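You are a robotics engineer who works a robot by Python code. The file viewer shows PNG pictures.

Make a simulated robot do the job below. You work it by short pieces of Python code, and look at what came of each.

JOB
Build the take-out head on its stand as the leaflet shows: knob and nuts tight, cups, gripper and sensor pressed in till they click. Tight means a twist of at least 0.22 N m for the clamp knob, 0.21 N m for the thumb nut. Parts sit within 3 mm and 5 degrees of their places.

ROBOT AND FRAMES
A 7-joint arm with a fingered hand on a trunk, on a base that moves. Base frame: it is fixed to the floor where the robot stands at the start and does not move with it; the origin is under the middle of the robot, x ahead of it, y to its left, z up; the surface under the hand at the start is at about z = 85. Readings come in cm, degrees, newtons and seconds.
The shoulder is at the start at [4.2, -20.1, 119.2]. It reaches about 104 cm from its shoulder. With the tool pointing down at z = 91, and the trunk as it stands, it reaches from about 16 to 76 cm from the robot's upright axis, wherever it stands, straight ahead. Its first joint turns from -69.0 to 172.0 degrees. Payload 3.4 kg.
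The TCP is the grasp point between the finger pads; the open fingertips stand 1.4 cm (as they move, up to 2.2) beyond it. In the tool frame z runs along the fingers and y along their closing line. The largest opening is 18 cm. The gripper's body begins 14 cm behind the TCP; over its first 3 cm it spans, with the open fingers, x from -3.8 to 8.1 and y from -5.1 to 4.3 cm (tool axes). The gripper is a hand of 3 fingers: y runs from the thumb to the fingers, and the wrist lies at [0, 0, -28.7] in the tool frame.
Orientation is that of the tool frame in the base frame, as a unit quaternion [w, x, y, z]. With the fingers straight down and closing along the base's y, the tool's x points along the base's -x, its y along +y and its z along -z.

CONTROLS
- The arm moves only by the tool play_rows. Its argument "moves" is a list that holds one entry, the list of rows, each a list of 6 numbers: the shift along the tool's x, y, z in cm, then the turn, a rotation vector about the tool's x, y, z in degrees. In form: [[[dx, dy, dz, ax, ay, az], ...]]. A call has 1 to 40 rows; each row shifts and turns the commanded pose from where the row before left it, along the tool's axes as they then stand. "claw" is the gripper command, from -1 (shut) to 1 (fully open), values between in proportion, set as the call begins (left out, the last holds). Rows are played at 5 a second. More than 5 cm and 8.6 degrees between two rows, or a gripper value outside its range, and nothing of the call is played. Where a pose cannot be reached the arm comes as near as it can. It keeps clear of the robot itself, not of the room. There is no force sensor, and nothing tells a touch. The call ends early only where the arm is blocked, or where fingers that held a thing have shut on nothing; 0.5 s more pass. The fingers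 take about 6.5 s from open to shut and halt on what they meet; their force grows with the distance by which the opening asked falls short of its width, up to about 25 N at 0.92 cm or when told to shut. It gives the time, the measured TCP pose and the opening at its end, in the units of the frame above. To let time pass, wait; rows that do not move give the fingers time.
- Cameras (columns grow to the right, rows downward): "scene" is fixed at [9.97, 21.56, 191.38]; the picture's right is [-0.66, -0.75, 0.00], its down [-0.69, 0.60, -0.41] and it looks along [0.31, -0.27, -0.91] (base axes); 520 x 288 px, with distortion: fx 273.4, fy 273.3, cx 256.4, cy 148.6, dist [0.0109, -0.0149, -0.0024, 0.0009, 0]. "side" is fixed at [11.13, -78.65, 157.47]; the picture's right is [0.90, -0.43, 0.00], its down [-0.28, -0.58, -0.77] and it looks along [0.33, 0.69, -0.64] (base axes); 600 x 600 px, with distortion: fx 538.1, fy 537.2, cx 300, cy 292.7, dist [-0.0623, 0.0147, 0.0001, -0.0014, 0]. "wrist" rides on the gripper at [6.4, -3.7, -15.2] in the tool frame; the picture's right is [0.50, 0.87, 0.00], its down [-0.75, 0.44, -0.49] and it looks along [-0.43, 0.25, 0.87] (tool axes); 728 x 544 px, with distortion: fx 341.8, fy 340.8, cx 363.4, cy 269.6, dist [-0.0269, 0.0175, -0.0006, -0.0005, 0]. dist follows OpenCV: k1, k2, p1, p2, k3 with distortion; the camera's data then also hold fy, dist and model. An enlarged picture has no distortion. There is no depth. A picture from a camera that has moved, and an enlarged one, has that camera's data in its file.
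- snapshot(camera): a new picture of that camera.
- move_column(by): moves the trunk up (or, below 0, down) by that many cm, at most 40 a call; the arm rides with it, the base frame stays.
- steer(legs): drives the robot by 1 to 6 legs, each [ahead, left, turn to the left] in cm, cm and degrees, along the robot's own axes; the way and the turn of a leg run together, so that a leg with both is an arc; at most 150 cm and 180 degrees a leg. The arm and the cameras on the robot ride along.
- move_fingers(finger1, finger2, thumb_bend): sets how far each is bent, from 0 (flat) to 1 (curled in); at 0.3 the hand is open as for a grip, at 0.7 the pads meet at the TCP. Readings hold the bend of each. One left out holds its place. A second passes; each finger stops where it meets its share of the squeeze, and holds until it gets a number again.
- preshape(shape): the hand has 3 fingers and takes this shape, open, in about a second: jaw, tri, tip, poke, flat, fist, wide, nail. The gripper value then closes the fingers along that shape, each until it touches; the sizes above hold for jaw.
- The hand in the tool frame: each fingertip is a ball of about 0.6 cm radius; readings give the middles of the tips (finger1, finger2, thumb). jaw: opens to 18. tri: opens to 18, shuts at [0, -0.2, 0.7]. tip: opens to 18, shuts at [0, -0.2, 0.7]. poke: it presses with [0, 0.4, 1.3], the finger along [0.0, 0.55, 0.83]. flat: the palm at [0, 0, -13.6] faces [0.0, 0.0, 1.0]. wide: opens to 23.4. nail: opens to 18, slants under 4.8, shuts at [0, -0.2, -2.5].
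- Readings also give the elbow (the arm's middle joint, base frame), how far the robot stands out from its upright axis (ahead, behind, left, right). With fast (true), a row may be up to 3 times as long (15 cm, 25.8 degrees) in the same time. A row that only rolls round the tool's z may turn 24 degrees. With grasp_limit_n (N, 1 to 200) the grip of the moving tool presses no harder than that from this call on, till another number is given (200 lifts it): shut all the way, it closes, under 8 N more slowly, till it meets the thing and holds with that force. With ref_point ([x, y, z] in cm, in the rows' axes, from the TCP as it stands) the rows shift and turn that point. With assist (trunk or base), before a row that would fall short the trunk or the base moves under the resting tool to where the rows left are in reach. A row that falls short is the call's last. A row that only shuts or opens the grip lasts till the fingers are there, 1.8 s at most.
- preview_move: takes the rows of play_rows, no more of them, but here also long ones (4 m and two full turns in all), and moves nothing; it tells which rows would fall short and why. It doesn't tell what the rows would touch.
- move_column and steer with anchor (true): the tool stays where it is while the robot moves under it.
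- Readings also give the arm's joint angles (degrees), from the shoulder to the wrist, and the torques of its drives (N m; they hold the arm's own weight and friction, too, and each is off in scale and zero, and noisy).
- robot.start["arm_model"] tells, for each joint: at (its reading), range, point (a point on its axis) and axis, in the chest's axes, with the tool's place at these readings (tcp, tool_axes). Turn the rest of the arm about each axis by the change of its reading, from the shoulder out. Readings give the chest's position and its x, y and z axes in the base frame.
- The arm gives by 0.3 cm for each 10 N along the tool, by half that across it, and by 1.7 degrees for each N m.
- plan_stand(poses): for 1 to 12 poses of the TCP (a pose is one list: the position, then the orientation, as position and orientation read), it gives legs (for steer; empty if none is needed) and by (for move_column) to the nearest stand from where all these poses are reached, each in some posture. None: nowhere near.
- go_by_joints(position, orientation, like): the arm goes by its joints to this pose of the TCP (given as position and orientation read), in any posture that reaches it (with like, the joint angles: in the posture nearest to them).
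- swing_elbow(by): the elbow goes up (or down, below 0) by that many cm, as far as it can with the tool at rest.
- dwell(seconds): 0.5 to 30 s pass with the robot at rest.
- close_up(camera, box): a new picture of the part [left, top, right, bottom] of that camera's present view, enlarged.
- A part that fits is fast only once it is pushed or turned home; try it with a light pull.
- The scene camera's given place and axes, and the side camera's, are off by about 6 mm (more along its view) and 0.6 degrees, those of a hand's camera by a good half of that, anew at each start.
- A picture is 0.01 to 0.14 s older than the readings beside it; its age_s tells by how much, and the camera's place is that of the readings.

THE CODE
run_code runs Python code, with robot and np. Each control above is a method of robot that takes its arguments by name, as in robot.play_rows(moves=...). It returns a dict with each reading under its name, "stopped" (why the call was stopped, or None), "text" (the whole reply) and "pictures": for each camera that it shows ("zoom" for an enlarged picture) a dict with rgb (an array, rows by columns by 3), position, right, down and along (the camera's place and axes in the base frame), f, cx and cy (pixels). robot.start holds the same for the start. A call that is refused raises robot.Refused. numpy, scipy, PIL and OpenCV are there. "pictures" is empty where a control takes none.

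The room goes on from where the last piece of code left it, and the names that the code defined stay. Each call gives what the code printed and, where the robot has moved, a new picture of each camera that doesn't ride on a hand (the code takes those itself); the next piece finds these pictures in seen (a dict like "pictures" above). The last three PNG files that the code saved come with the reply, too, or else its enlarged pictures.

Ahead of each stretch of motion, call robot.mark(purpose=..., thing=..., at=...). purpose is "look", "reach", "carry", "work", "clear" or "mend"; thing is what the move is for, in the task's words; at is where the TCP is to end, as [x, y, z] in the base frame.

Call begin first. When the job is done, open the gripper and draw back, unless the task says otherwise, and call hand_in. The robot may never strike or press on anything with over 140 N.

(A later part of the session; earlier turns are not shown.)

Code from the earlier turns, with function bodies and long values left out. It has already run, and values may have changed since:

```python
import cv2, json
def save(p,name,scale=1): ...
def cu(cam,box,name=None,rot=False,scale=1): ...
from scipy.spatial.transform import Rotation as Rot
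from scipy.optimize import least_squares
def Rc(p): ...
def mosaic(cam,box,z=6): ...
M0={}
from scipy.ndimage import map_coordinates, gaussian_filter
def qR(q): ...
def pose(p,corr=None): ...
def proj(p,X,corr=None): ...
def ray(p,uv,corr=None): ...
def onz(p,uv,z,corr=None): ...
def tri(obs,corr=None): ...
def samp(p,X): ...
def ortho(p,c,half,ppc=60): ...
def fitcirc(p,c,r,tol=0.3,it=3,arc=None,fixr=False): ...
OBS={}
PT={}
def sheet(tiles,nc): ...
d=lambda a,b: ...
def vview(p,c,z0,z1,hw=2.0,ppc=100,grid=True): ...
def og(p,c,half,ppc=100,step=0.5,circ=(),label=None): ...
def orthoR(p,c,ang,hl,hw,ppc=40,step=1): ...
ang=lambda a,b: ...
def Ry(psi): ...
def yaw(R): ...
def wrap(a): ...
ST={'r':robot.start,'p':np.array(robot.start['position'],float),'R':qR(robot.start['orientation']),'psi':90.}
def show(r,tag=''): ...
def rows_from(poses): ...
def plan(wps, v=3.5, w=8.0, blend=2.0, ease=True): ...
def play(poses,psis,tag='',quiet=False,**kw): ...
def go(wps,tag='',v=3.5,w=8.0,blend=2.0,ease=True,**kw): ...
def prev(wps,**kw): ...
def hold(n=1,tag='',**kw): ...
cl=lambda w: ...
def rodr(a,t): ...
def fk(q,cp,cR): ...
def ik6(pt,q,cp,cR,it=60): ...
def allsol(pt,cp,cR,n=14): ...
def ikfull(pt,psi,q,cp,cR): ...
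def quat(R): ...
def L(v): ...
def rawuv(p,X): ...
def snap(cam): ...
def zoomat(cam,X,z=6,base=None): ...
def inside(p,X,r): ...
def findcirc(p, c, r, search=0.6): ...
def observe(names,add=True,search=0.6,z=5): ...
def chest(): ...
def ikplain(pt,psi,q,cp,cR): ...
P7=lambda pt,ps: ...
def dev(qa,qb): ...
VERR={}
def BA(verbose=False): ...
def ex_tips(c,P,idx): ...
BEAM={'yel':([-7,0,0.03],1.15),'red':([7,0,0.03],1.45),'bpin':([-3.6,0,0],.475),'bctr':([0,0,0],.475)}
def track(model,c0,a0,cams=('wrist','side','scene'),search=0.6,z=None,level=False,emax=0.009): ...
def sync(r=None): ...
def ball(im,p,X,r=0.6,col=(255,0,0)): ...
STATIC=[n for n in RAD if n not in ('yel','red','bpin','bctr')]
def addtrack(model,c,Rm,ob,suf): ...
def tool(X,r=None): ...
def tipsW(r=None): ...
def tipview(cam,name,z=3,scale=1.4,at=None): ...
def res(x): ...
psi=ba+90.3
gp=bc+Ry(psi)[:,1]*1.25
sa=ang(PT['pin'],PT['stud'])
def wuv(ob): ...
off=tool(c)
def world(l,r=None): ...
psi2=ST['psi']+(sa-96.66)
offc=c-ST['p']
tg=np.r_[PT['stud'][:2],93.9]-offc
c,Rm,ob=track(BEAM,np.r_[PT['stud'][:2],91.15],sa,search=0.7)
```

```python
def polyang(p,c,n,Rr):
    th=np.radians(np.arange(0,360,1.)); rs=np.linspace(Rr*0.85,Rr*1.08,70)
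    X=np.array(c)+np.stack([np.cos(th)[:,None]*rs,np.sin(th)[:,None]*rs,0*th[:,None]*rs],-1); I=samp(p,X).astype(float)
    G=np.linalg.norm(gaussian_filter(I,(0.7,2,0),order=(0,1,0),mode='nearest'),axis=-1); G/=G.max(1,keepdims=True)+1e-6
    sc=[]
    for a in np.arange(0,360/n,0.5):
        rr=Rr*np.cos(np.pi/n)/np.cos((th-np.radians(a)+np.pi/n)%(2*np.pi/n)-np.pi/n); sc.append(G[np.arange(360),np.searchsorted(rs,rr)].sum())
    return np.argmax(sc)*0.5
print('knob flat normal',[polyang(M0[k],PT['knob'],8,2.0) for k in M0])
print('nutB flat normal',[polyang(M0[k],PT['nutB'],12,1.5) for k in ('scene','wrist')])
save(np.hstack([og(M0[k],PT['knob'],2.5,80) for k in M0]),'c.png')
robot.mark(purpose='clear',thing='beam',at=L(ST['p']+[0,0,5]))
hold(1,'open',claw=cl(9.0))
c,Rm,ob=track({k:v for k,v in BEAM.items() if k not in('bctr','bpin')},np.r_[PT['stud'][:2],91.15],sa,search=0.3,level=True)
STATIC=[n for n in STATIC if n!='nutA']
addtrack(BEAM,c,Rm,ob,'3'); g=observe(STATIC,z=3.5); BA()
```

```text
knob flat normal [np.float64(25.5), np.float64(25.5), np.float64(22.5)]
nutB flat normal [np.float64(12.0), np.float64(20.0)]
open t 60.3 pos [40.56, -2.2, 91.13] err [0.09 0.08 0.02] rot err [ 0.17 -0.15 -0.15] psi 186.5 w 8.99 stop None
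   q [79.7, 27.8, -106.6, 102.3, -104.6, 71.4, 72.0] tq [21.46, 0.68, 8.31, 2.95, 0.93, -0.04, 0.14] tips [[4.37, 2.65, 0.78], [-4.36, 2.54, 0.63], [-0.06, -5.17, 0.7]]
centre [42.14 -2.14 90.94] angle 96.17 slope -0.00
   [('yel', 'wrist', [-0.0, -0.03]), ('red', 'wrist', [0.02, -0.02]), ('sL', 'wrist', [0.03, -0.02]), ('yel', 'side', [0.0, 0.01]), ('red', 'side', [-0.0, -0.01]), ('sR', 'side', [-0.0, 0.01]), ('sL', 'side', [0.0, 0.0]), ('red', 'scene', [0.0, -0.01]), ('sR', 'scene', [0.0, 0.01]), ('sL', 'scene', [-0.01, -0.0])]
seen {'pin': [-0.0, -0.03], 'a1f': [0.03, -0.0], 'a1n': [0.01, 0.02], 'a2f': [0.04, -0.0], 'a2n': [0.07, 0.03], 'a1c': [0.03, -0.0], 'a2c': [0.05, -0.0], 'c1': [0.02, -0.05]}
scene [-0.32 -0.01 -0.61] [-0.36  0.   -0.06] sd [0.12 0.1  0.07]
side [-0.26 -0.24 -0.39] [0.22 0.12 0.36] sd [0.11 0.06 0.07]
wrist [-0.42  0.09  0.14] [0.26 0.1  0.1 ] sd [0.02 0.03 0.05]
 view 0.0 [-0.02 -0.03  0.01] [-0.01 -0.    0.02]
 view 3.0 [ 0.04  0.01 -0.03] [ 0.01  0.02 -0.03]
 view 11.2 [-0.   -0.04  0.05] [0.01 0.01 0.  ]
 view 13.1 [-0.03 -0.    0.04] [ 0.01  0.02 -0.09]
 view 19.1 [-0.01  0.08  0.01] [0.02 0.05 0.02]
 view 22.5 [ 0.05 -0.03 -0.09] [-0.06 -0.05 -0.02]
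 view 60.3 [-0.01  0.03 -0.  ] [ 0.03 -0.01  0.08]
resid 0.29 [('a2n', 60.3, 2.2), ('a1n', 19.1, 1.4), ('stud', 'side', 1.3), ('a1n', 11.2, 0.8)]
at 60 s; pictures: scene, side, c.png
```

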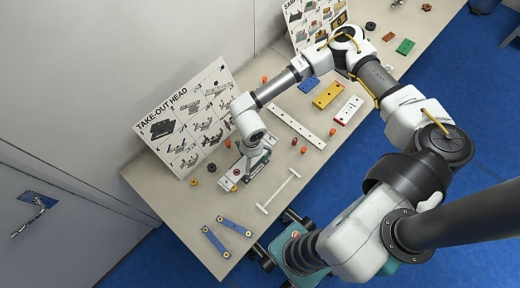

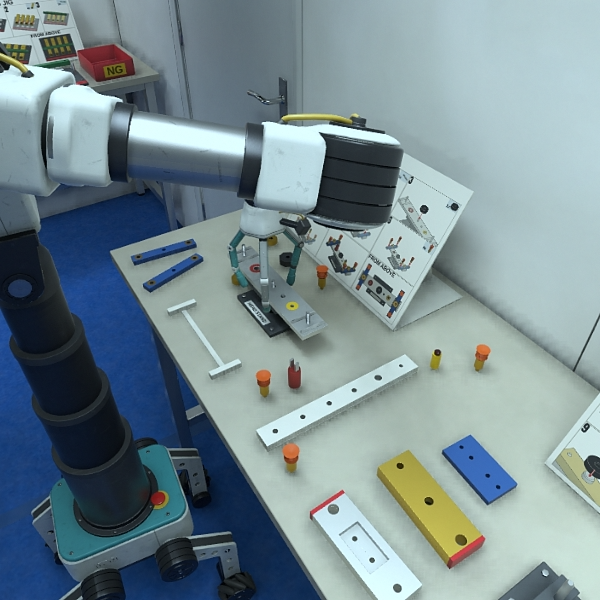

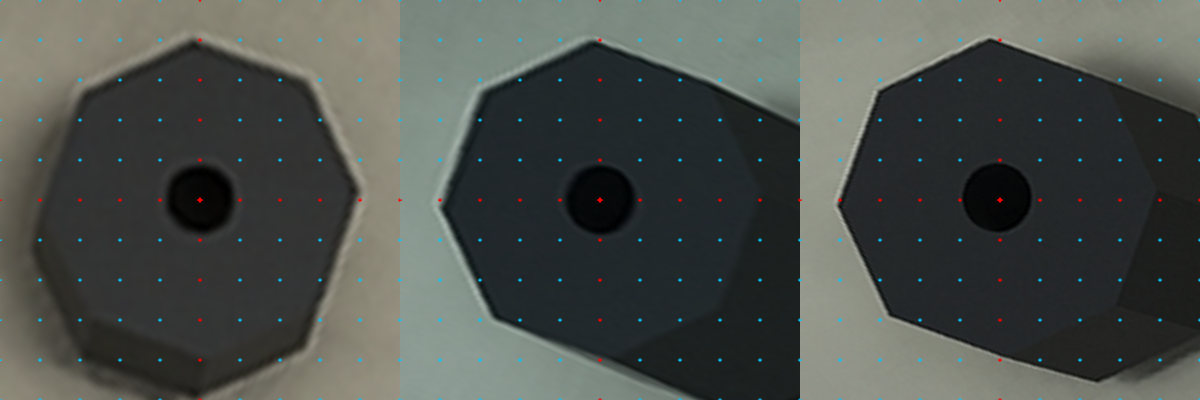

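```python
k=PT['knob'].copy(); psi=295.5; p0=ST['p'].copy()
robot.mark(purpose='reach',thing='clamp knob',at=L([k[0],k[1],87.0]))
go([([p0[0],p0[1],93.2],ST['psi']),([p0[0]+1,p0[1]+1,96.2],ST['psi']+12),([k[0]-.5,k[1]-.5,95.5],psi-15),([k[0],k[1],89.6],psi)],'toknob',v=2.5,w=8.3,claw=cl(5.8))
g=observe(STATIC+['yel3','red3','sL3','sR3'],z=3.5)
p=tipview('wrist','a.png'); p=tipview('side','b.png',5,1.5)
```

```text
toknob t 64.2 pos [51.02, 10.45, 89.59] err [-0.   -0.05 -0.01] rot err [-0.11 -0.03  0.04] psi 295.5 w 5.77 stop None
   q [78.4, 5.8, -105.6, 68.3, -95.4, 70.3, -50.4] tq [25.16, -1.3, 8.59, 1.93, 0.8, -0.12, 0.11] tips [[2.97, 1.67, 0.78], [-3.02, 1.77, 0.7], [0.03, -3.51, 0.72]]
seen {'w2': [-0.17, 0.19], 'w3': [-0.14, 0.19], 'nutB': [-0.15, 0.16], 'knob': [-0.14, 0.11], 'pin': [-0.17, 0.06], 'a1f': [-0.27, 0.19], 'a1c': [-0.32, 0.16], 'c1': [-0.14, 0.02], 'yel3': [-0.2, 0.11], 'red3': [-0.41, 0.06]}
at 64 s; pictures: scene, side, a.png, b.png
```

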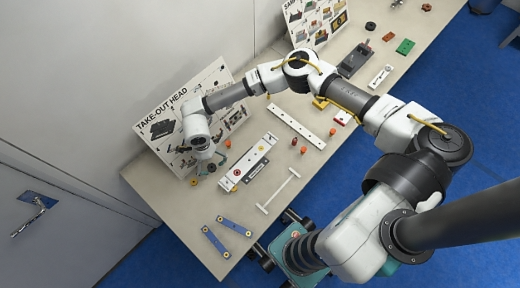

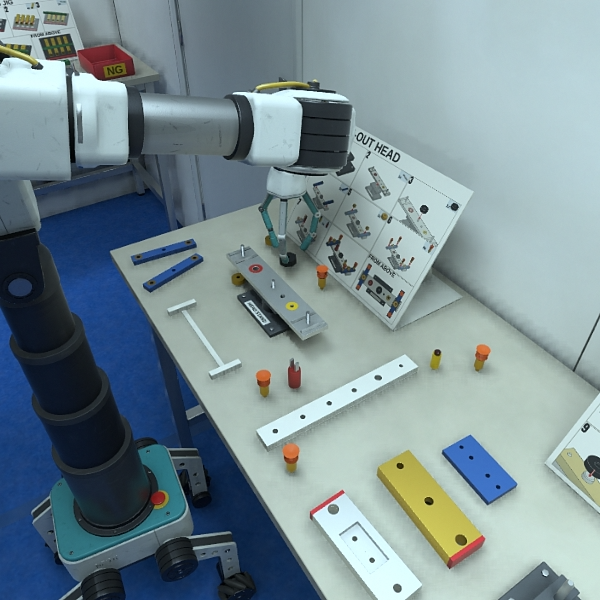

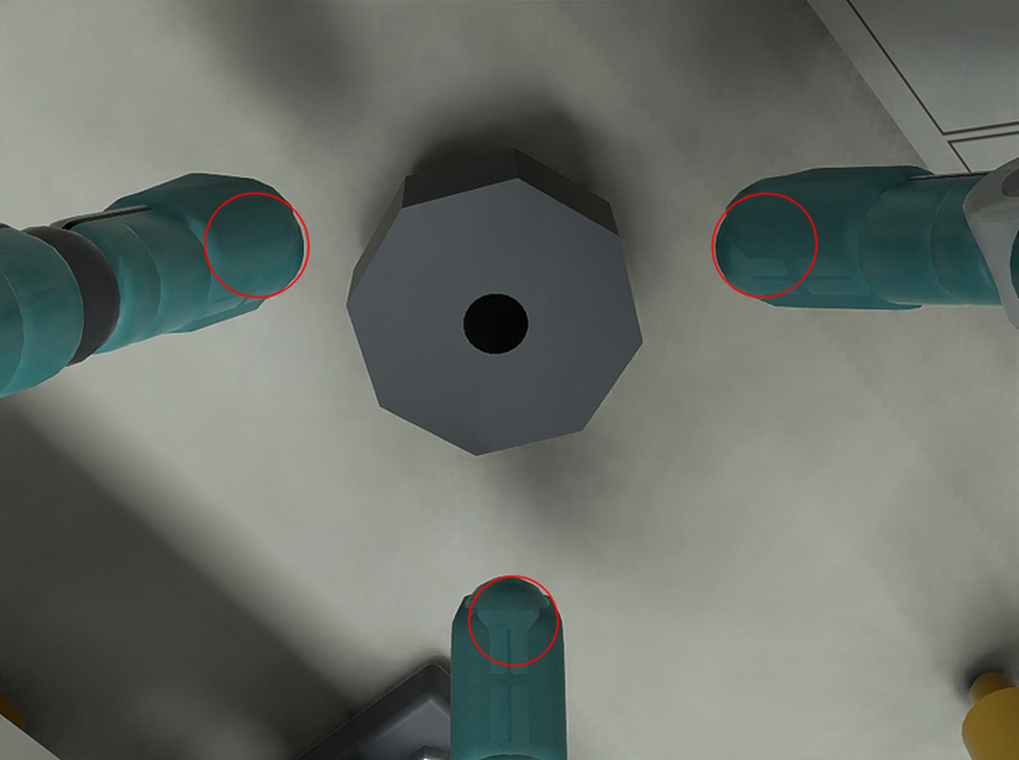

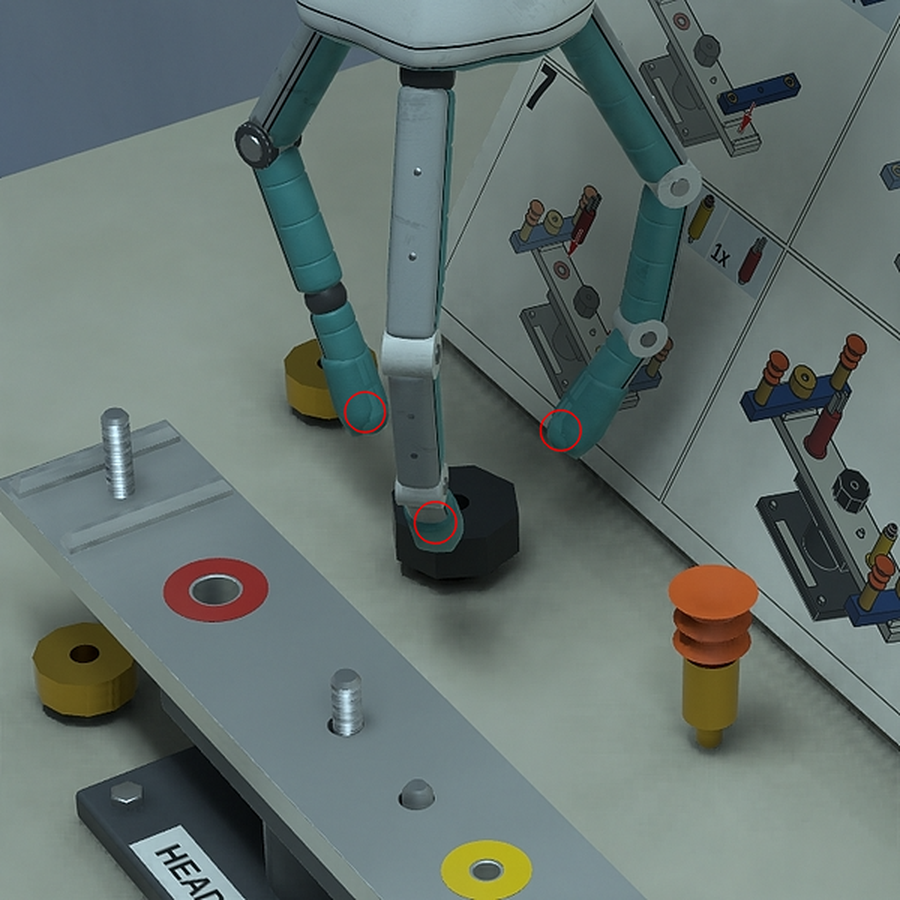

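```python
OBS['red3']=[o for o in OBS['red3'] if o[0].get('view')!=ST['r']['time']]
class DD(dict):
    def get(self,k,d=None): return dict.get(self,k,1.6)
VSIG=DD()
BA()
def locate(g):
    # true tool position minus the reading, from landmarks seen by the wrist camera
    T=np.array(ST['r']['position'])
    def res(x):
        Rv=Rot.from_rotvec(-x[3:]); out=[x[:3]/0.07,x[3:]/np.radians(0.1)]
        for n,(p,uv,_) in g.items():
            X=T+Rv.apply(PT[n]-T-x[:3]); out.append((proj(p,X)-uv)/max(0.5,0.008*p['f']/np.linalg.norm(X-p['position'])))
        return np.concatenate(out)
    s=least_squares(res,np.zeros(6),loss='soft_l1'); s=least_squares(res,s.x,loss='cauchy',f_scale=2)
    Rt=Rot.from_rotvec(s.x[3:]).as_matrix()@qR(ST['r']['orientation'])
    print('true TCP',(T+s.x[:3]).round(2),'true-reading',s.x[:3].round(2),'true-cmd',(T+s.x[:3]-ST['p']).round(2),'rot true-cmd',np.degrees(Rot.from_matrix(Rt@ST['R'].T).as_rotvec()).round(2))
    ST['true']=(T+s.x[:3],Rt); return T+s.x[:3]
Tt=locate(g); e=Tt-ST['p']; k=PT['knob'].copy(); print(k)
go([(np.r_[k[:2],87.0]-e,psi)],'down',v=1.2)
hold(2,'close',claw=-1,grasp_limit_n=10)
p=tipview('wrist','a.png',4); p=tipview('side','b.png',6,1.5)
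```

```text
scene [-0.26 -0.02 -0.6 ] [-0.38 -0.03 -0.15] sd [0.12 0.1  0.07]
side [-0.13 -0.24 -0.35] [0.23 0.04 0.3 ] sd [0.12 0.06 0.07]
wrist [-0.42  0.09  0.16] [0.24 0.15 0.01] sd [0.03 0.03 0.05]
 view 0.0 [-0.01 -0.02  0.03] [-0.01  0.02  0.02]
 view 3.0 [ 0.06  0.01 -0.03] [ 0.01  0.06 -0.04]
 view 11.2 [-0.01 -0.04  0.07] [ 0. -0. -0.]
 view 13.1 [-0.03 -0.    0.07] [ 0.01  0.01 -0.09]
 view 19.1 [-0.02  0.09  0.02] [0.02 0.04 0.02]
 view 22.5 [ 0.04 -0.03 -0.08] [-0.04 -0.05 -0.03]
 view 60.3 [-0.03  0.05  0.02] [ 0.03 -0.02  0.08]
 view 64.2 [ 0.05 -0.03 -0.1 ] [-0.16 -0.01  0.06]
resid 0.29 [('yel3', 64.2, 4.1), ('a2n', 60.3, 2.2), ('yel3', 60.3, 1.4), ('a1n', 19.1, 1.4)]
true TCP [51.08 10.38 89.51] true-reading [ 0.06 -0.07 -0.08] true-cmd [ 0.05 -0.12 -0.09] rot true-cmd [-0.27 -0.03  0.1 ]
[50.97036032 10.53568923 87.06672494]
down t 65.6 pos [51.07, 10.73, 87.07] err [ 0.15  0.07 -0.02] rot err [ 0.03 -0.11  0.04] psi 295.5 w 5.77 stop None
   q [76.1, 4.8, -106.3, 65.7, -96.4, 68.5, -51.2] tq [24.37, -1.96, 7.72, 1.69, 0.8, -0.16, 0.07] tips [[2.97, 1.67, 0.78], [-3.02, 1.77, 0.7], [0.03, -3.51, 0.72]]
close t 67.2 pos [51.07, 10.7, 87.04] err [ 0.15  0.04 -0.05] rot err [ 0.03 -0.11  0.04] psi 295.5 w 3.54 stop None
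   q [76.1, 4.8, -106.4, 65.8, -96.4, 68.5, -51.2] tq [24.9, -1.67, 8.04, 2.0, 0.91, -0.03, 0.12] tips [[1.8, 1.08, 0.74], [-2.07, 1.28, 0.68], [-0.07, -2.3, 0.67]]
at 67 s; pictures: scene, side, a.png, b.png
```

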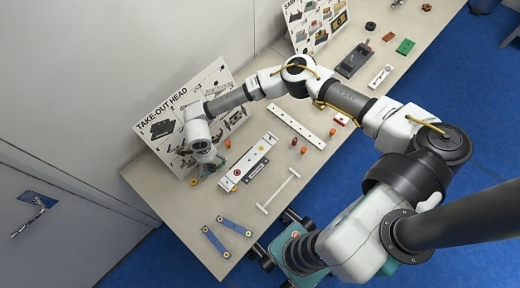

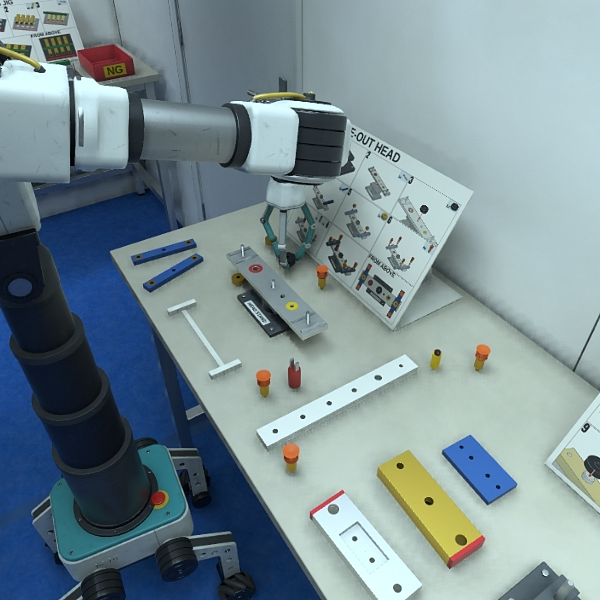

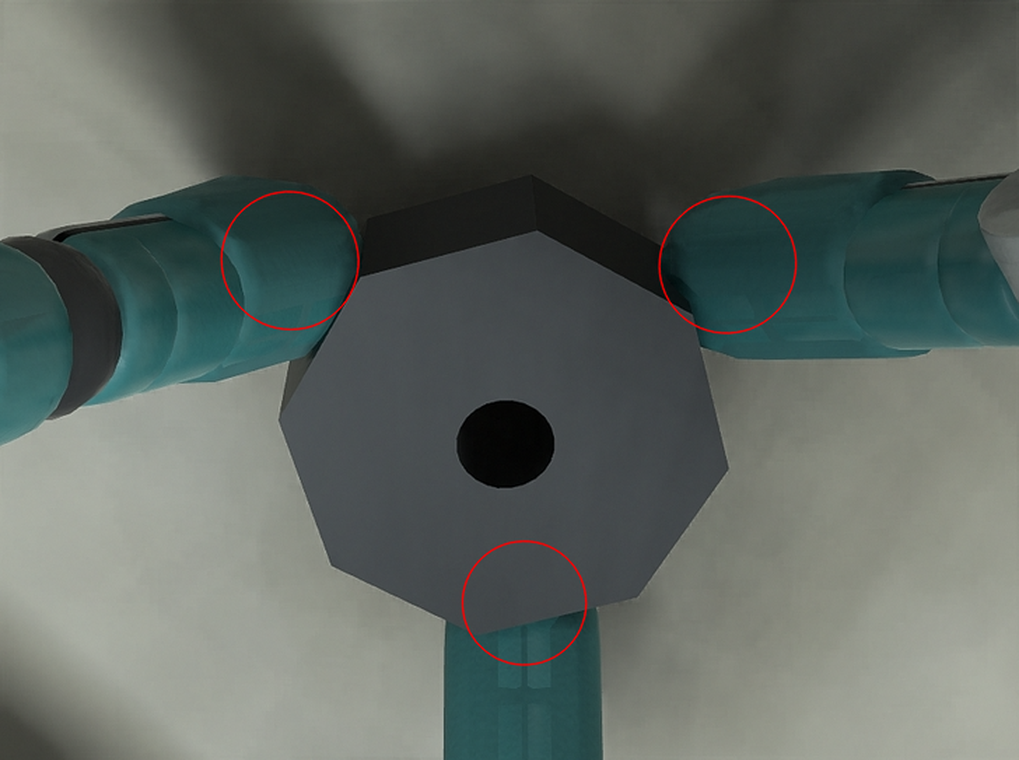

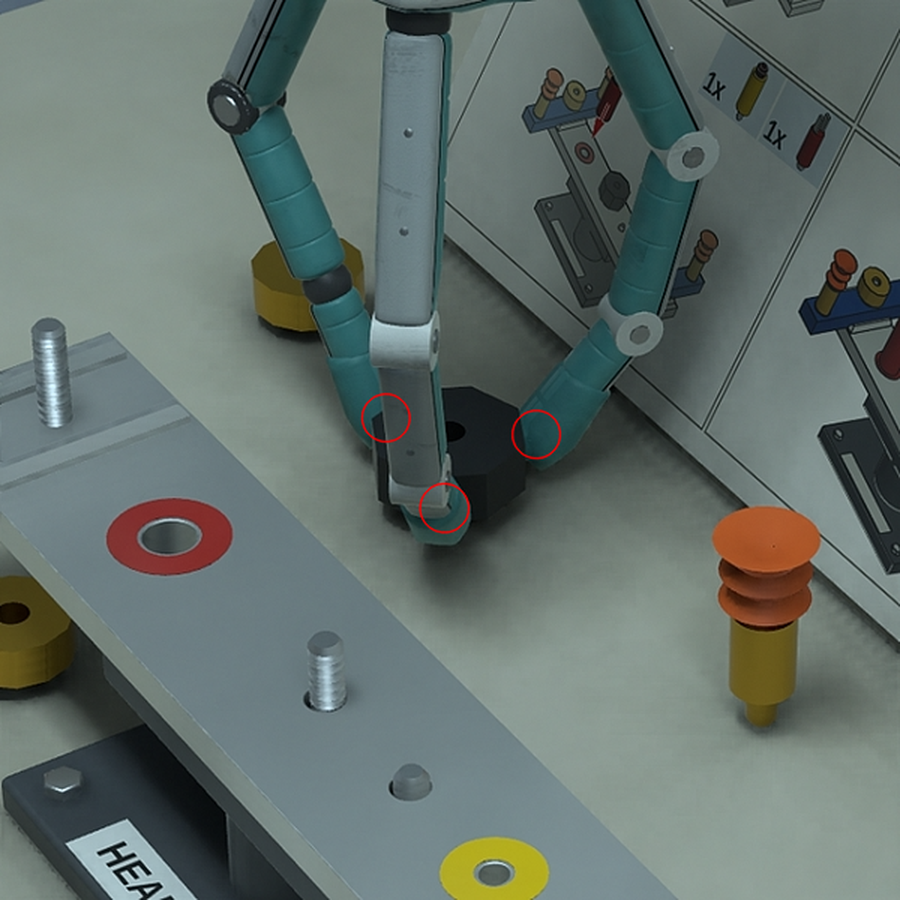

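```python
def circ(r,z,n=60,c=(0,0)):
    th=np.linspace(0,2*np.pi,n,endpoint=False); return np.c_[c[0]+r*np.cos(th),c[1]+r*np.sin(th),0*th+z],np.c_[-np.sin(th),np.cos(th),0*th]
def poly(V,n=12):
    V=np.array(V,float); P=[];Tn=[]
    for a,b in zip(V,np.roll(V,-1,0)):
        for s in np.linspace(.1,.9,n): P.append(a+s*(b-a)); Tn.append((b-a)/np.linalg.norm(b-a))
    return np.array(P),np.array(Tn)
def ngon(n,Rr,z=0): th=(np.arange(n)+.5)*2*np.pi/n; return np.c_[Rr*np.cos(th),Rr*np.sin(th),0*th+z]
def cat(*a): return np.vstack([x[0] for x in a]),np.vstack([x[1] for x in a])
KNOB=cat(poly(ngon(8,2.0)),circ(.425,0)); NUT=cat(poly(ngon(12,1.5),8),circ(.425,0))
def edgefit(views,model,c0,R0,rng=(0.25,0.12,0.06,0.04),prior=(1,1,1,.2,.2,.5),draw=None,thr=1.0):
    x=np.zeros(6); c0=np.array(c0,float); prior=np.array(prior)
    for rg in rng:
        data=[]; Rm=Rot.from_rotvec(x[3:]).as_matrix()@R0; c=c0+x[:3]
        for p in views:
            P,Tn=model(p,c,Rm) if callable(model) else model
            uv=proj(p,c+P@Rm.T); t=proj(p,c+(P+1e-3*Tn)@Rm.T)-uv; t/=np.linalg.norm(t,axis=1,keepdims=True); nn=np.c_[t[:,1],-t[:,0]]
            ppc=p['f']/np.linalg.norm(c-p['position']); h=max(rg*ppc,2); ss=np.arange(-h,h+.01,0.25); Q=uv[:,None]+ss[None,:,None]*nn[:,None]
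            I=np.stack([map_coordinates(p['rgb'][...,j],[Q[...,1],Q[...,0]],order=1,output=float,mode='nearest') for j in range(3)],-1)
            G=np.linalg.norm(gaussian_filter(I,(0,3,0),order=(0,1,0),mode='nearest'),axis=-1)*4; j=G.argmax(1); ok=(G.max(1)>thr*2)&(j>0)&(j<len(ss)-1)
            data.append((p,P[ok],nn[ok],Q[np.arange(len(P)),j][ok]))
        def res(x):
            Rm=Rot.from_rotvec(x[3:]).as_matrix()@R0
            return np.concatenate([((proj(p,c0+x[:3]+P@Rm.T)-q)*nn).sum(1)/0.5 for p,P,nn,q in data])
        for it in range(6):
            e=res(x); sc=max(1.0,1.5*np.median(abs(e))); w=1/np.sqrt(1+(e/sc)**2)/np.sqrt(5)
            x=least_squares(lambda x:np.r_[res(x)*w,x/prior],x).x
    Rm=Rot.from_rotvec(x[3:]).as_matrix()@R0; c=c0+x[:3]; e=abs(res(x))*0.5
    if draw:
        ims=[]
        for p in views:
            P,Tn=model(p,c,Rm) if callable(model) else model; uv=proj(p,c+P@Rm.T); m=(uv.max(0)+uv.min(0))/2; h=(uv.max(0)-uv.min(0)).max()*0.75; s=300/h
            im=cv2.warpAffine(p['rgb'],np.array([[s,0,300-s*m[0]],[0,s,300-s*m[1]]]),(600,600),flags=cv2.INTER_CUBIC)
            for q in (uv-m)*s+300: cv2.circle(im,(int(round(q[0])),int(round(q[1]))),1,(0,255,0),-1)
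            ims.append(im)
        save(np.hstack(ims),draw)
    return c,Rm,(e<0.7).mean()
def inhand(model,l0,a0=0,z=4,draw='a.png',prior=(1,1,1,.2,.2,.5),**kw):
    R=qR(ST['r']['orientation']); p=zoomat('wrist',world(l0),z)
    c,Rm,q=edgefit([p],model,world(l0),R@np.diag([-1.,1,-1])@Rot.from_euler('z',a0,degrees=True).as_matrix(),draw=draw,prior=prior,**kw)
    l=tool(c); Rl=R.T@Rm; print('in tool',l.round(3),'axis tilt deg',np.degrees(Rl[:2,2]).round(2),'spin %.1f'%ang([0,0],(np.diag([-1.,1,-1])@Rl)[:2,0]),'inliers %.2f'%q); return l,Rl
l,Rl=inhand(KNOB,[-0.1,0,-0.05])
STATIC=[n for n in STATIC if n!='knob']
s=PT['stud']; psi=415.; p0=ST['p'].copy(); tg=np.r_[s[:2],95.15]-Ry(psi)@l
robot.mark(purpose='carry',thing='clamp knob onto the stud',at=L(tg-[0,0,1]))
go([([p0[0],p0[1],93],ST['psi']+25),([p0[0]-3,p0[1]-4,96.5],ST['psi']+60),([tg[0],tg[1],96.5],psi-4),(tg,psi)],'carry',v=2.0,w=8.3)
g=observe([n for n in STATIC if n!='stud']+['yel3','red3','sL3','sR3'],z=3.5); Tt=locate(g)
l,Rl=inhand(KNOB,l); bot=Tt+ST['true'][1]@(l-2.14*Rl[:,2]); print('knob bottom',bot.round(2),'to stud',(s-bot).round(2))
p=tipview('side','b.png',6,1.5)
```

```text
in tool [-0.344  0.044 -0.135] axis tilt deg [-0.26  0.59] spin 0.3 inliers 0.96
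carry t 71.2 pos [41.91, -2.05, 94.95] err [ 0.16 -0.11 -0.07] rot err [-0.22  0.07 -0.06] psi 415.0 w 3.57 stop None
   q [87.7, 26.6, -110.4, 102.4, -97.1, 69.9, -157.4] tq [22.03, -0.6, 8.61, 2.23, 0.97, 0.01, 0.15] tips [[1.73, 1.01, 0.78], [-2.15, 1.22, 0.76], [-0.07, -2.3, 0.67]]
seen {'w2': [0.2, -0.17], 'w3': [0.17, -0.17], 'nutB': [0.14, 0.05], 'c1': [0.2, -0.01], 'c4': [0.4, -0.27], 'red3': [-0.09, -0.01], 'sL3': [-0.17, 0.02]}
true TCP [42.03 -2.01 94.84] true-reading [ 0.12  0.04 -0.11] true-cmd [ 0.29 -0.07 -0.17] rot true-cmd [-0.24  0.51 -0.39]
in tool [-0.244 -0.102 -0.255] axis tilt deg [0.12 0.34] spin 0.5 inliers 0.88
knob bottom [42.15 -2.25 92.96] to stud [-0.1   0.15 -0.4 ]
at 71 s; pictures: scene, side, a.png, b.png
```

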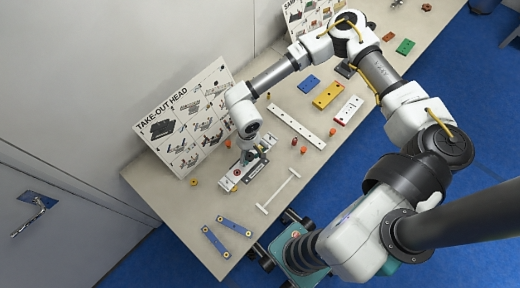

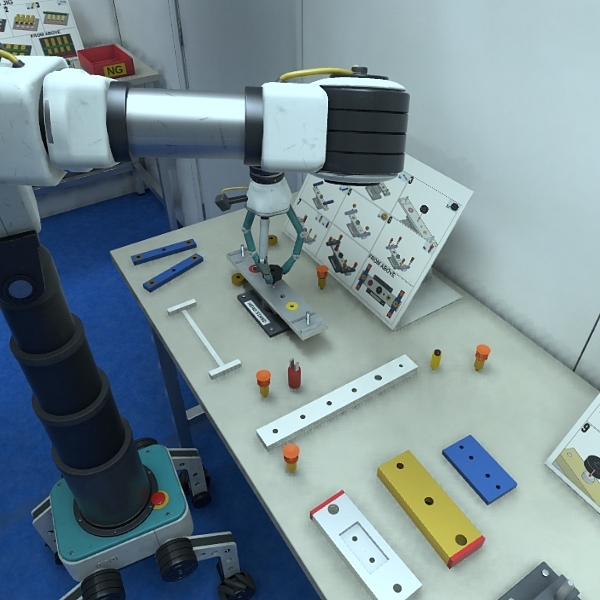

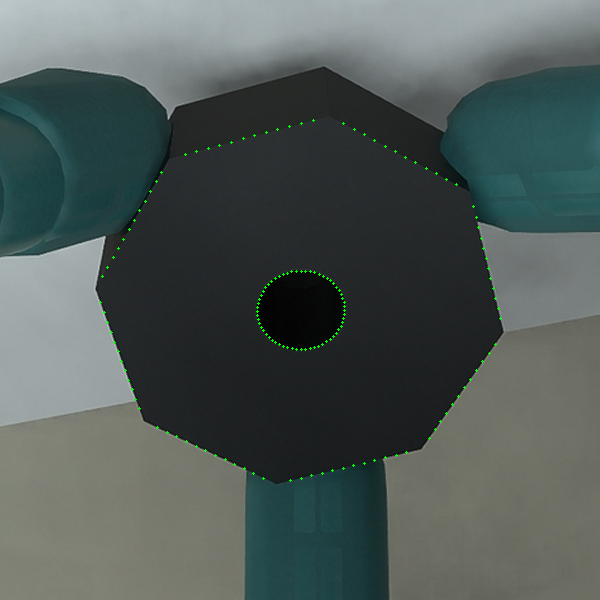

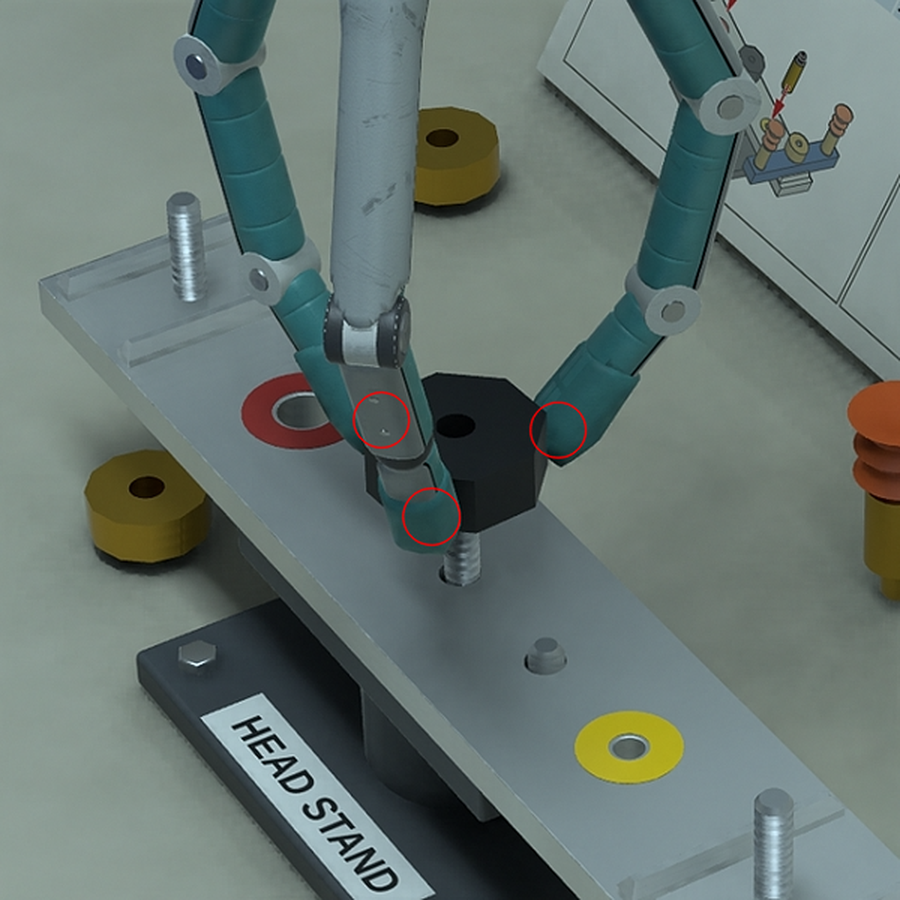

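```python
CT=np.array([6.385,-3.686,-15.185]); RCT=Rc({'right':[0.5,0.8660,0],'down':[-0.7539,0.4353,-0.4922],'along':[-0.4262,0.2461,0.8705]})
def toolpose(p): R=Rc(p)@RCT.T; return np.array(p['position'])-R@CT,R
for n,(p,uv,_) in g.items(): T_,R_=toolpose(p); print(n,T_.round(2),np.degrees(Rot.from_matrix(R_@ST['R'].T).as_rotvec()).round(2),p['age_s'])
for n in OBS: OBS[n]=[o for o in OBS[n] if o[0].get('view')!=ST['r']['time']]
g=observe([n for n in STATIC if n!='stud']+['yel3','red3','sL3','sR3'],z=3.5,add=False)
for n,(p,uv,_) in list(g.items())[:2]: T_,R_=toolpose(p); print(n,T_.round(2),np.degrees(Rot.from_matrix(R_@ST['R'].T).as_rotvec()).round(2),p['age_s'])
Tt=locate(g)
c,Rm,q=edgefit([M0['wrist']],KNOB,PT['knob'],Rot.from_euler('z',25.5,degrees=True).as_matrix(),prior=(1,1,1,1e-4,1e-4,.1)); print('radius',2.0*np.linalg.norm(PT['knob']-M0['wrist']['position'])/np.linalg.norm(c-M0['wrist']['position']),q)
X=Tt+ST['true'][1]@l
vs=[zoomat('side',X),zoomat('scene',X)]
c,Rm,q=edgefit(vs,KNOB,X,ST['true'][1]@Rl,draw='a.png',prior=(1,1,1,.01,.01,.1)); print(c,q,'to stud',PT['stud']-c)
save(snap('wrist'),'b.png')
for v in sorted(VERR):
    print(v,{tuple(np.round(o[0]['position'],2).tolist()) for n in OBS for o in OBS[n] if o[0].get('view')==v})
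```

```text
w2 [41.88 -2.11 95.09] [-0.17  0.12 -0.1 ] 0.023
w3 [41.88 -2.11 95.09] [-0.17  0.12 -0.1 ] 0.023
nutB [41.88 -2.11 95.09] [-0.17  0.12 -0.1 ] 0.023
c1 [41.88 -2.11 95.09] [-0.17  0.12 -0.1 ] 0.023
c4 [41.88 -2.11 95.09] [-0.17  0.12 -0.1 ] 0.023
red3 [41.88 -2.11 95.09] [-0.17  0.12 -0.1 ] 0.023
sL3 [41.88 -2.11 95.09] [-0.17  0.12 -0.1 ] 0.023
seen {'w2': [0.2, -0.17], 'w3': [0.17, -0.17], 'nutB': [0.14, 0.05], 'c1': [0.2, -0.01], 'c4': [0.4, -0.26], 'red3': [-0.09, -0.01], 'sL3': [-0.17, 0.02]}
w2 [41.88 -2.11 95.09] [-0.17  0.12 -0.1 ] 0.023
w3 [41.88 -2.11 95.09] [-0.17  0.12 -0.1 ] 0.023
true TCP [42.03 -2.   94.83] true-reading [ 0.12  0.05 -0.12] true-cmd [ 0.28 -0.06 -0.18] rot true-cmd [-0.26  0.47 -0.39]
radius 1.9986077130296451 1.0
[41.98508161 -2.25144981 95.07948975] 0.8535714285714285 to stud [ 0.0697597   0.15271432 -2.51860626]
0.0 {(39.27, -23.94, 127.32)}
3.0 {(39.11, -23.95, 147.27)}
11.2 {(29.2, -9.9, 114.09)}
13.1 {(29.53, -9.94, 102.42)}
19.1 {(38.44, -9.2, 111.19)}
22.5 {(35.62, -9.22, 103.35)}
60.3 {(44.94, -8.35, 106.3)}
64.2 {(55.18, 16.56, 104.88)}
at 71 s; pictures: a.png, b.png
```

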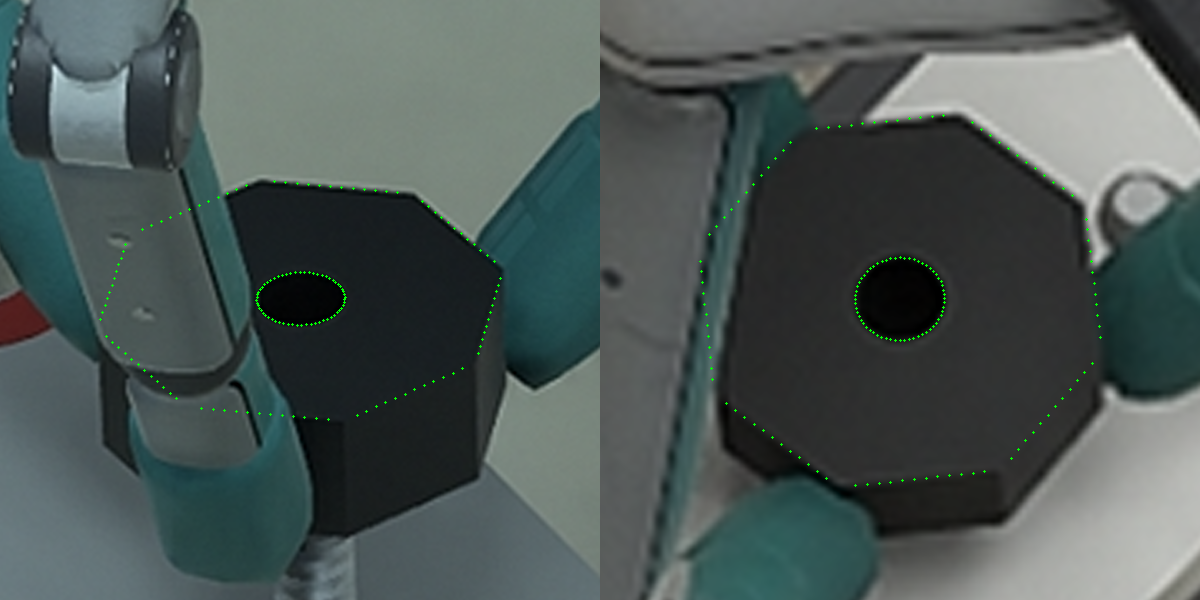

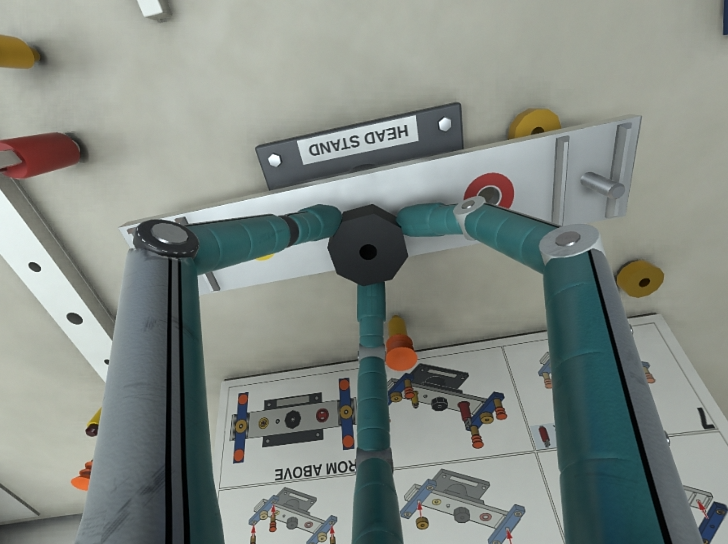

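```python
for n in ['yel3','red3','sL3','sR3']: OBS[n]=[o for o in OBS[n] if o[0].get('view',0)<=60.3]
BEAM4={k:v for k,v in BEAM.items() if k not in('bctr','bpin')}
ck=c.copy()
cb,Rb,ob=track(BEAM4,np.r_[PT['stud'][:2],90.95],sa,cams=('side','scene'),search=0.3,level=True); print(cb-PT['stud'])
g=observe([n for n in STATIC if n!='stud'],z=3.5); BA()
def locate(g):
    T,R=toolpose(next(iter(g.values()))[0]) if g else toolpose(snap('wrist'))
    def res(x):
        Rv=Rot.from_rotvec(-x[3:]); out=[x[:3]/0.07,x[3:]/np.radians(0.08)]
        for n,(p,uv,_) in g.items():
            X=T+Rv.apply(PT[n]-T-x[:3]); out.append((proj(p,X)-uv)/max(0.5,0.008*p['f']/np.linalg.norm(X-p['position'])))
        return np.concatenate(out)
    s=least_squares(res,np.zeros(6),loss='soft_l1'); s=least_squares(res,s.x,loss='cauchy',f_scale=2)
    Rt=Rot.from_rotvec(s.x[3:]).as_matrix()@R
    print('true TCP',(T+s.x[:3]).round(2),'true-reading',s.x[:3].round(2),'true-cmd',(T+s.x[:3]-ST['p']).round(2),'rot true-cmd',np.degrees(Rot.from_matrix(Rt@ST['R'].T).as_rotvec()).round(2),'worst %.1f'%abs(s.fun).max())
    ST['true']=(T+s.x[:3],Rt); return T+s.x[:3]
FL=np.diag([-1.,1,-1])
def inhand(model,l0,a0=0,z=4,draw='a.png',prior=(1,1,1,.2,.2,.5),**kw):
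    W=snap('wrist'); T,R=toolpose(W); X=T+R@np.array(l0,float); p=zoomat('wrist',X,z,W); T,R=toolpose(p)
    c,Rm,q=edgefit([p],model,X,R@FL@Rot.from_euler('z',a0,degrees=True).as_matrix(),draw=draw,prior=prior,**kw)
    l=R.T@(c-T); Rl=R.T@Rm; print('in tool',l.round(3),'axis tilt deg',np.degrees(Rl[:2,2]).round(2),'spin %.1f'%ang([0,0],(FL@Rl)[:2,0]),'inliers %.2f'%q); return l,Rl
Tt=locate(g); l,Rl=inhand(KNOB,[-.3,0,-.15]); print('wrist says',Tt+ST['true'][1]@l-PT['stud'])
c,Rm,q=edgefit(vs,KNOB,ck,ST['true'][1]@Rl,prior=(1,1,1,.01,.01,.1)); print('fixed say',c-PT['stud'])
```

```text
centre [41.97 -2.14 90.95] angle 96.91 slope -0.00
   [('yel', 'side', [0.0, 0.01]), ('red', 'side', [0.0, -0.01]), ('sR', 'side', [0.0, 0.0]), ('sL', 'side', [0.0, 0.0]), ('red', 'scene', [0.01, -0.01]), ('sR', 'scene', [-0.0, 0.01]), ('sL', 'scene', [-0.01, -0.0])]
[-0.08118355 -0.04122762 -1.60597135]
seen {'w2': [0.2, -0.17], 'w3': [0.17, -0.17], 'nutB': [0.14, 0.05], 'c1': [0.2, -0.01]}
scene [-0.27 -0.03 -0.61] [-0.38 -0.03 -0.15] sd [0.12 0.1  0.07]
side [-0.13 -0.25 -0.35] [0.23 0.04 0.3 ] sd [0.12 0.06 0.07]
wrist [-0.42  0.08  0.15] [0.25 0.16 0.02] sd [0.02 0.03 0.05]
 view 3.0 [ 0.07  0.02 -0.02] [ 0.01  0.04 -0.03]
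 view 11.2 [-0.01 -0.04  0.08] [ 0.01 -0.    0.  ]
 view 13.1 [-0.03 -0.    0.08] [ 0.01  0.01 -0.09]
 view 19.1 [-0.02  0.09  0.03] [0.03 0.04 0.03]
 view 22.5 [ 0.05 -0.03 -0.07] [-0.04 -0.05 -0.02]
 view 60.3 [-0.02  0.05  0.02] [ 0.04 -0.02  0.08]
 view 64.2 [ 0.05 -0.04 -0.08] [-0.17 -0.02  0.05]
 view 71.2 [-0.04 -0.   -0.07] [ 0.05  0.09 -0.03]
resid 0.28 [('a2n', 60.3, 2.2), ('a1n', 19.1, 1.3), ('c1', 'scene', 1.2), ('stud', 'side', 1.2)]
true TCP [41.81 -2.1  95.01] true-reading [-0.07  0.01 -0.09] true-cmd [ 0.06 -0.16 -0.01] rot true-cmd [-0.12  0.14 -0.13] worst 1.2
in tool [-0.223 -0.041 -0.116] axis tilt deg [0.08 0.34] spin 0.6 inliers 0.89
wrist says [-0.09531191 -0.16101553  2.55050549]
fixed say [-0.06917284 -0.15272359  2.51768202]
at 71 s; pictures: a.png
```

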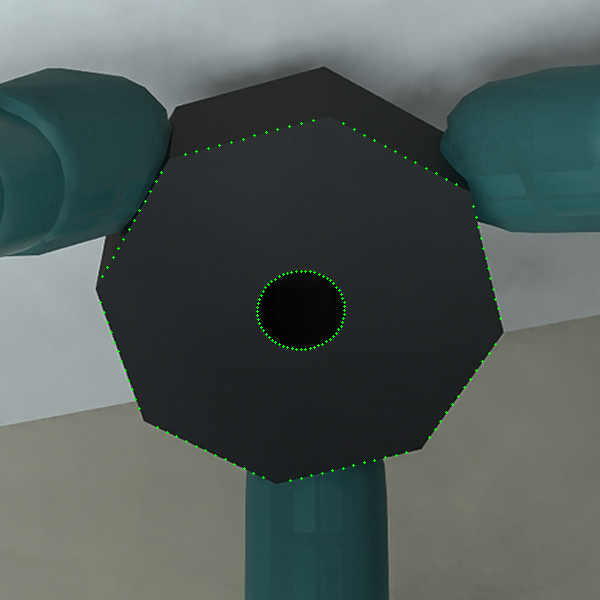

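```python
def fixedfit(model,X,Rm,cams=('side','scene'),draw='a.png',prior=(1,1,1,.05,.05,.2),**kw):
    vs=[zoomat(k,X) for k in cams]; c,Rm,q=edgefit(vs,model,X,Rm,draw=draw,prior=prior,**kw)
    print('fixed fit',c.round(3),'tilt',np.degrees(Rm[:2,2]).round(1),'spin %.1f'%ang([0,0],Rm[:2,0]),'inl %.2f'%q); return c,Rm
robot.mark(purpose='carry',thing='clamp knob onto the stud',at=L(ST['p']+[.08,.155,-0.9]))
p0=ST['p'].copy()
go([(p0+[.08,.155,-0.15],psi),(p0+[.08,.155,-0.9],psi)],'on',v=0.2,blend=0.1)
l,Rl=inhand(KNOB,l,draw='b.png')
c,Rm=fixedfit(KNOB,c+[.08,.155,-0.8],Rm); print(c-PT['stud'])
```

```text
on t 73.2 pos [41.85, -1.85, 94.1] err [ 0.02 -0.07 -0.02] rot err [-0.29  0.21 -0.17] psi 415.0 w 3.57 stop None
   q [86.8, 26.1, -110.7, 101.5, -97.8, 69.4, -157.4] tq [22.09, -0.41, 8.07, 2.22, 0.82, -0.18, 0.11] tips [[1.73, 1.01, 0.78], [-2.15, 1.22, 0.76], [-0.03, -2.3, 0.79]]
in tool [-0.239 -0.071 -0.118] axis tilt deg [-0.14  0.34] spin 0.2 inliers 0.86
fixed fit [42.039 -2.113 94.184] tilt [0.5 0.3] spin -35.1 inl 0.85
[-0.02422606 -0.01007122  1.61301661]
at 73 s; pictures: scene, side, b.png, a.png
```

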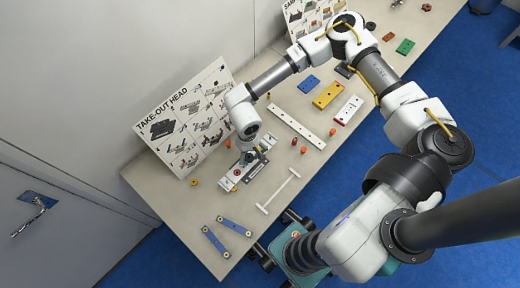

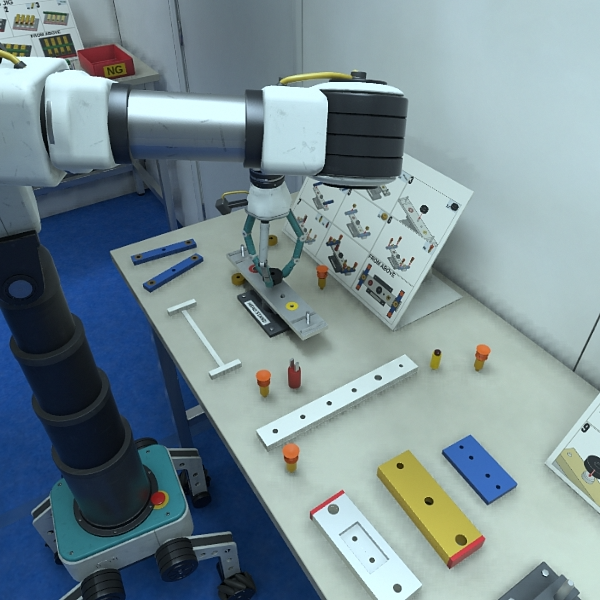

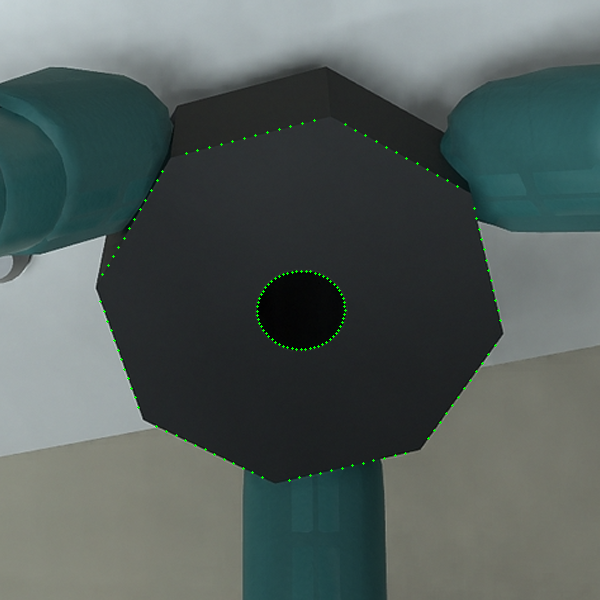

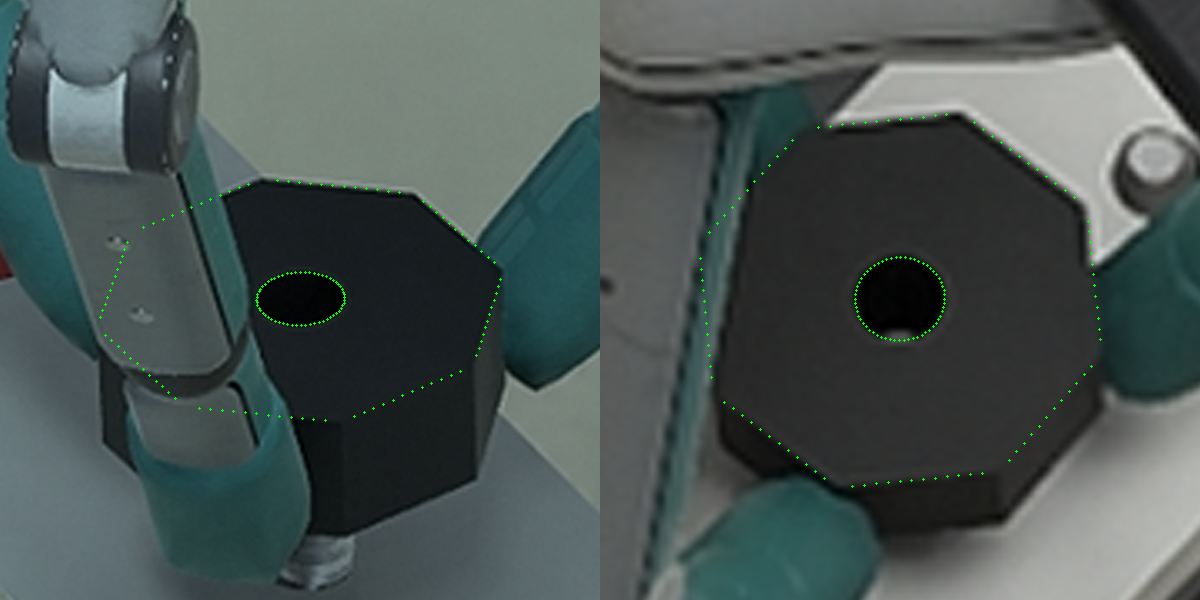

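```python
go([(ST['p']+[.01,0,-0.6],psi)],'on',v=0.2)
l,Rl=inhand(KNOB,l,draw='b.png')
c,Rm=fixedfit(KNOB,c+[0,0,-0.35],Rm); print(c-PT['stud'])
```

```text
on t 74.8 pos [42.01, -1.79, 93.47] err [ 0.17 -0.01 -0.05] rot err [-0.18  0.18 -0.17] psi 415.0 w 3.49 stop None
   q [86.3, 26.0, -110.9, 101.0, -98.2, 68.9, -157.5] tq [21.95, 0.86, 8.14, 2.59, 0.92, 0.2, 0.15] tips [[1.87, 0.89, 0.72], [-2.06, 1.17, 0.59], [0.03, -2.36, 0.75]]
in tool [-0.186 -0.134 -0.128] axis tilt deg [ 0.37 -0.8 ] spin 1.5 inliers 0.86
fixed fit [42.032 -2.13  93.563] tilt [-0.7 -0.4] spin -33.6 inl 0.87
[-0.03110726 -0.02647445  0.99181416]
at 75 s; pictures: scene, side, b.png, a.png
```

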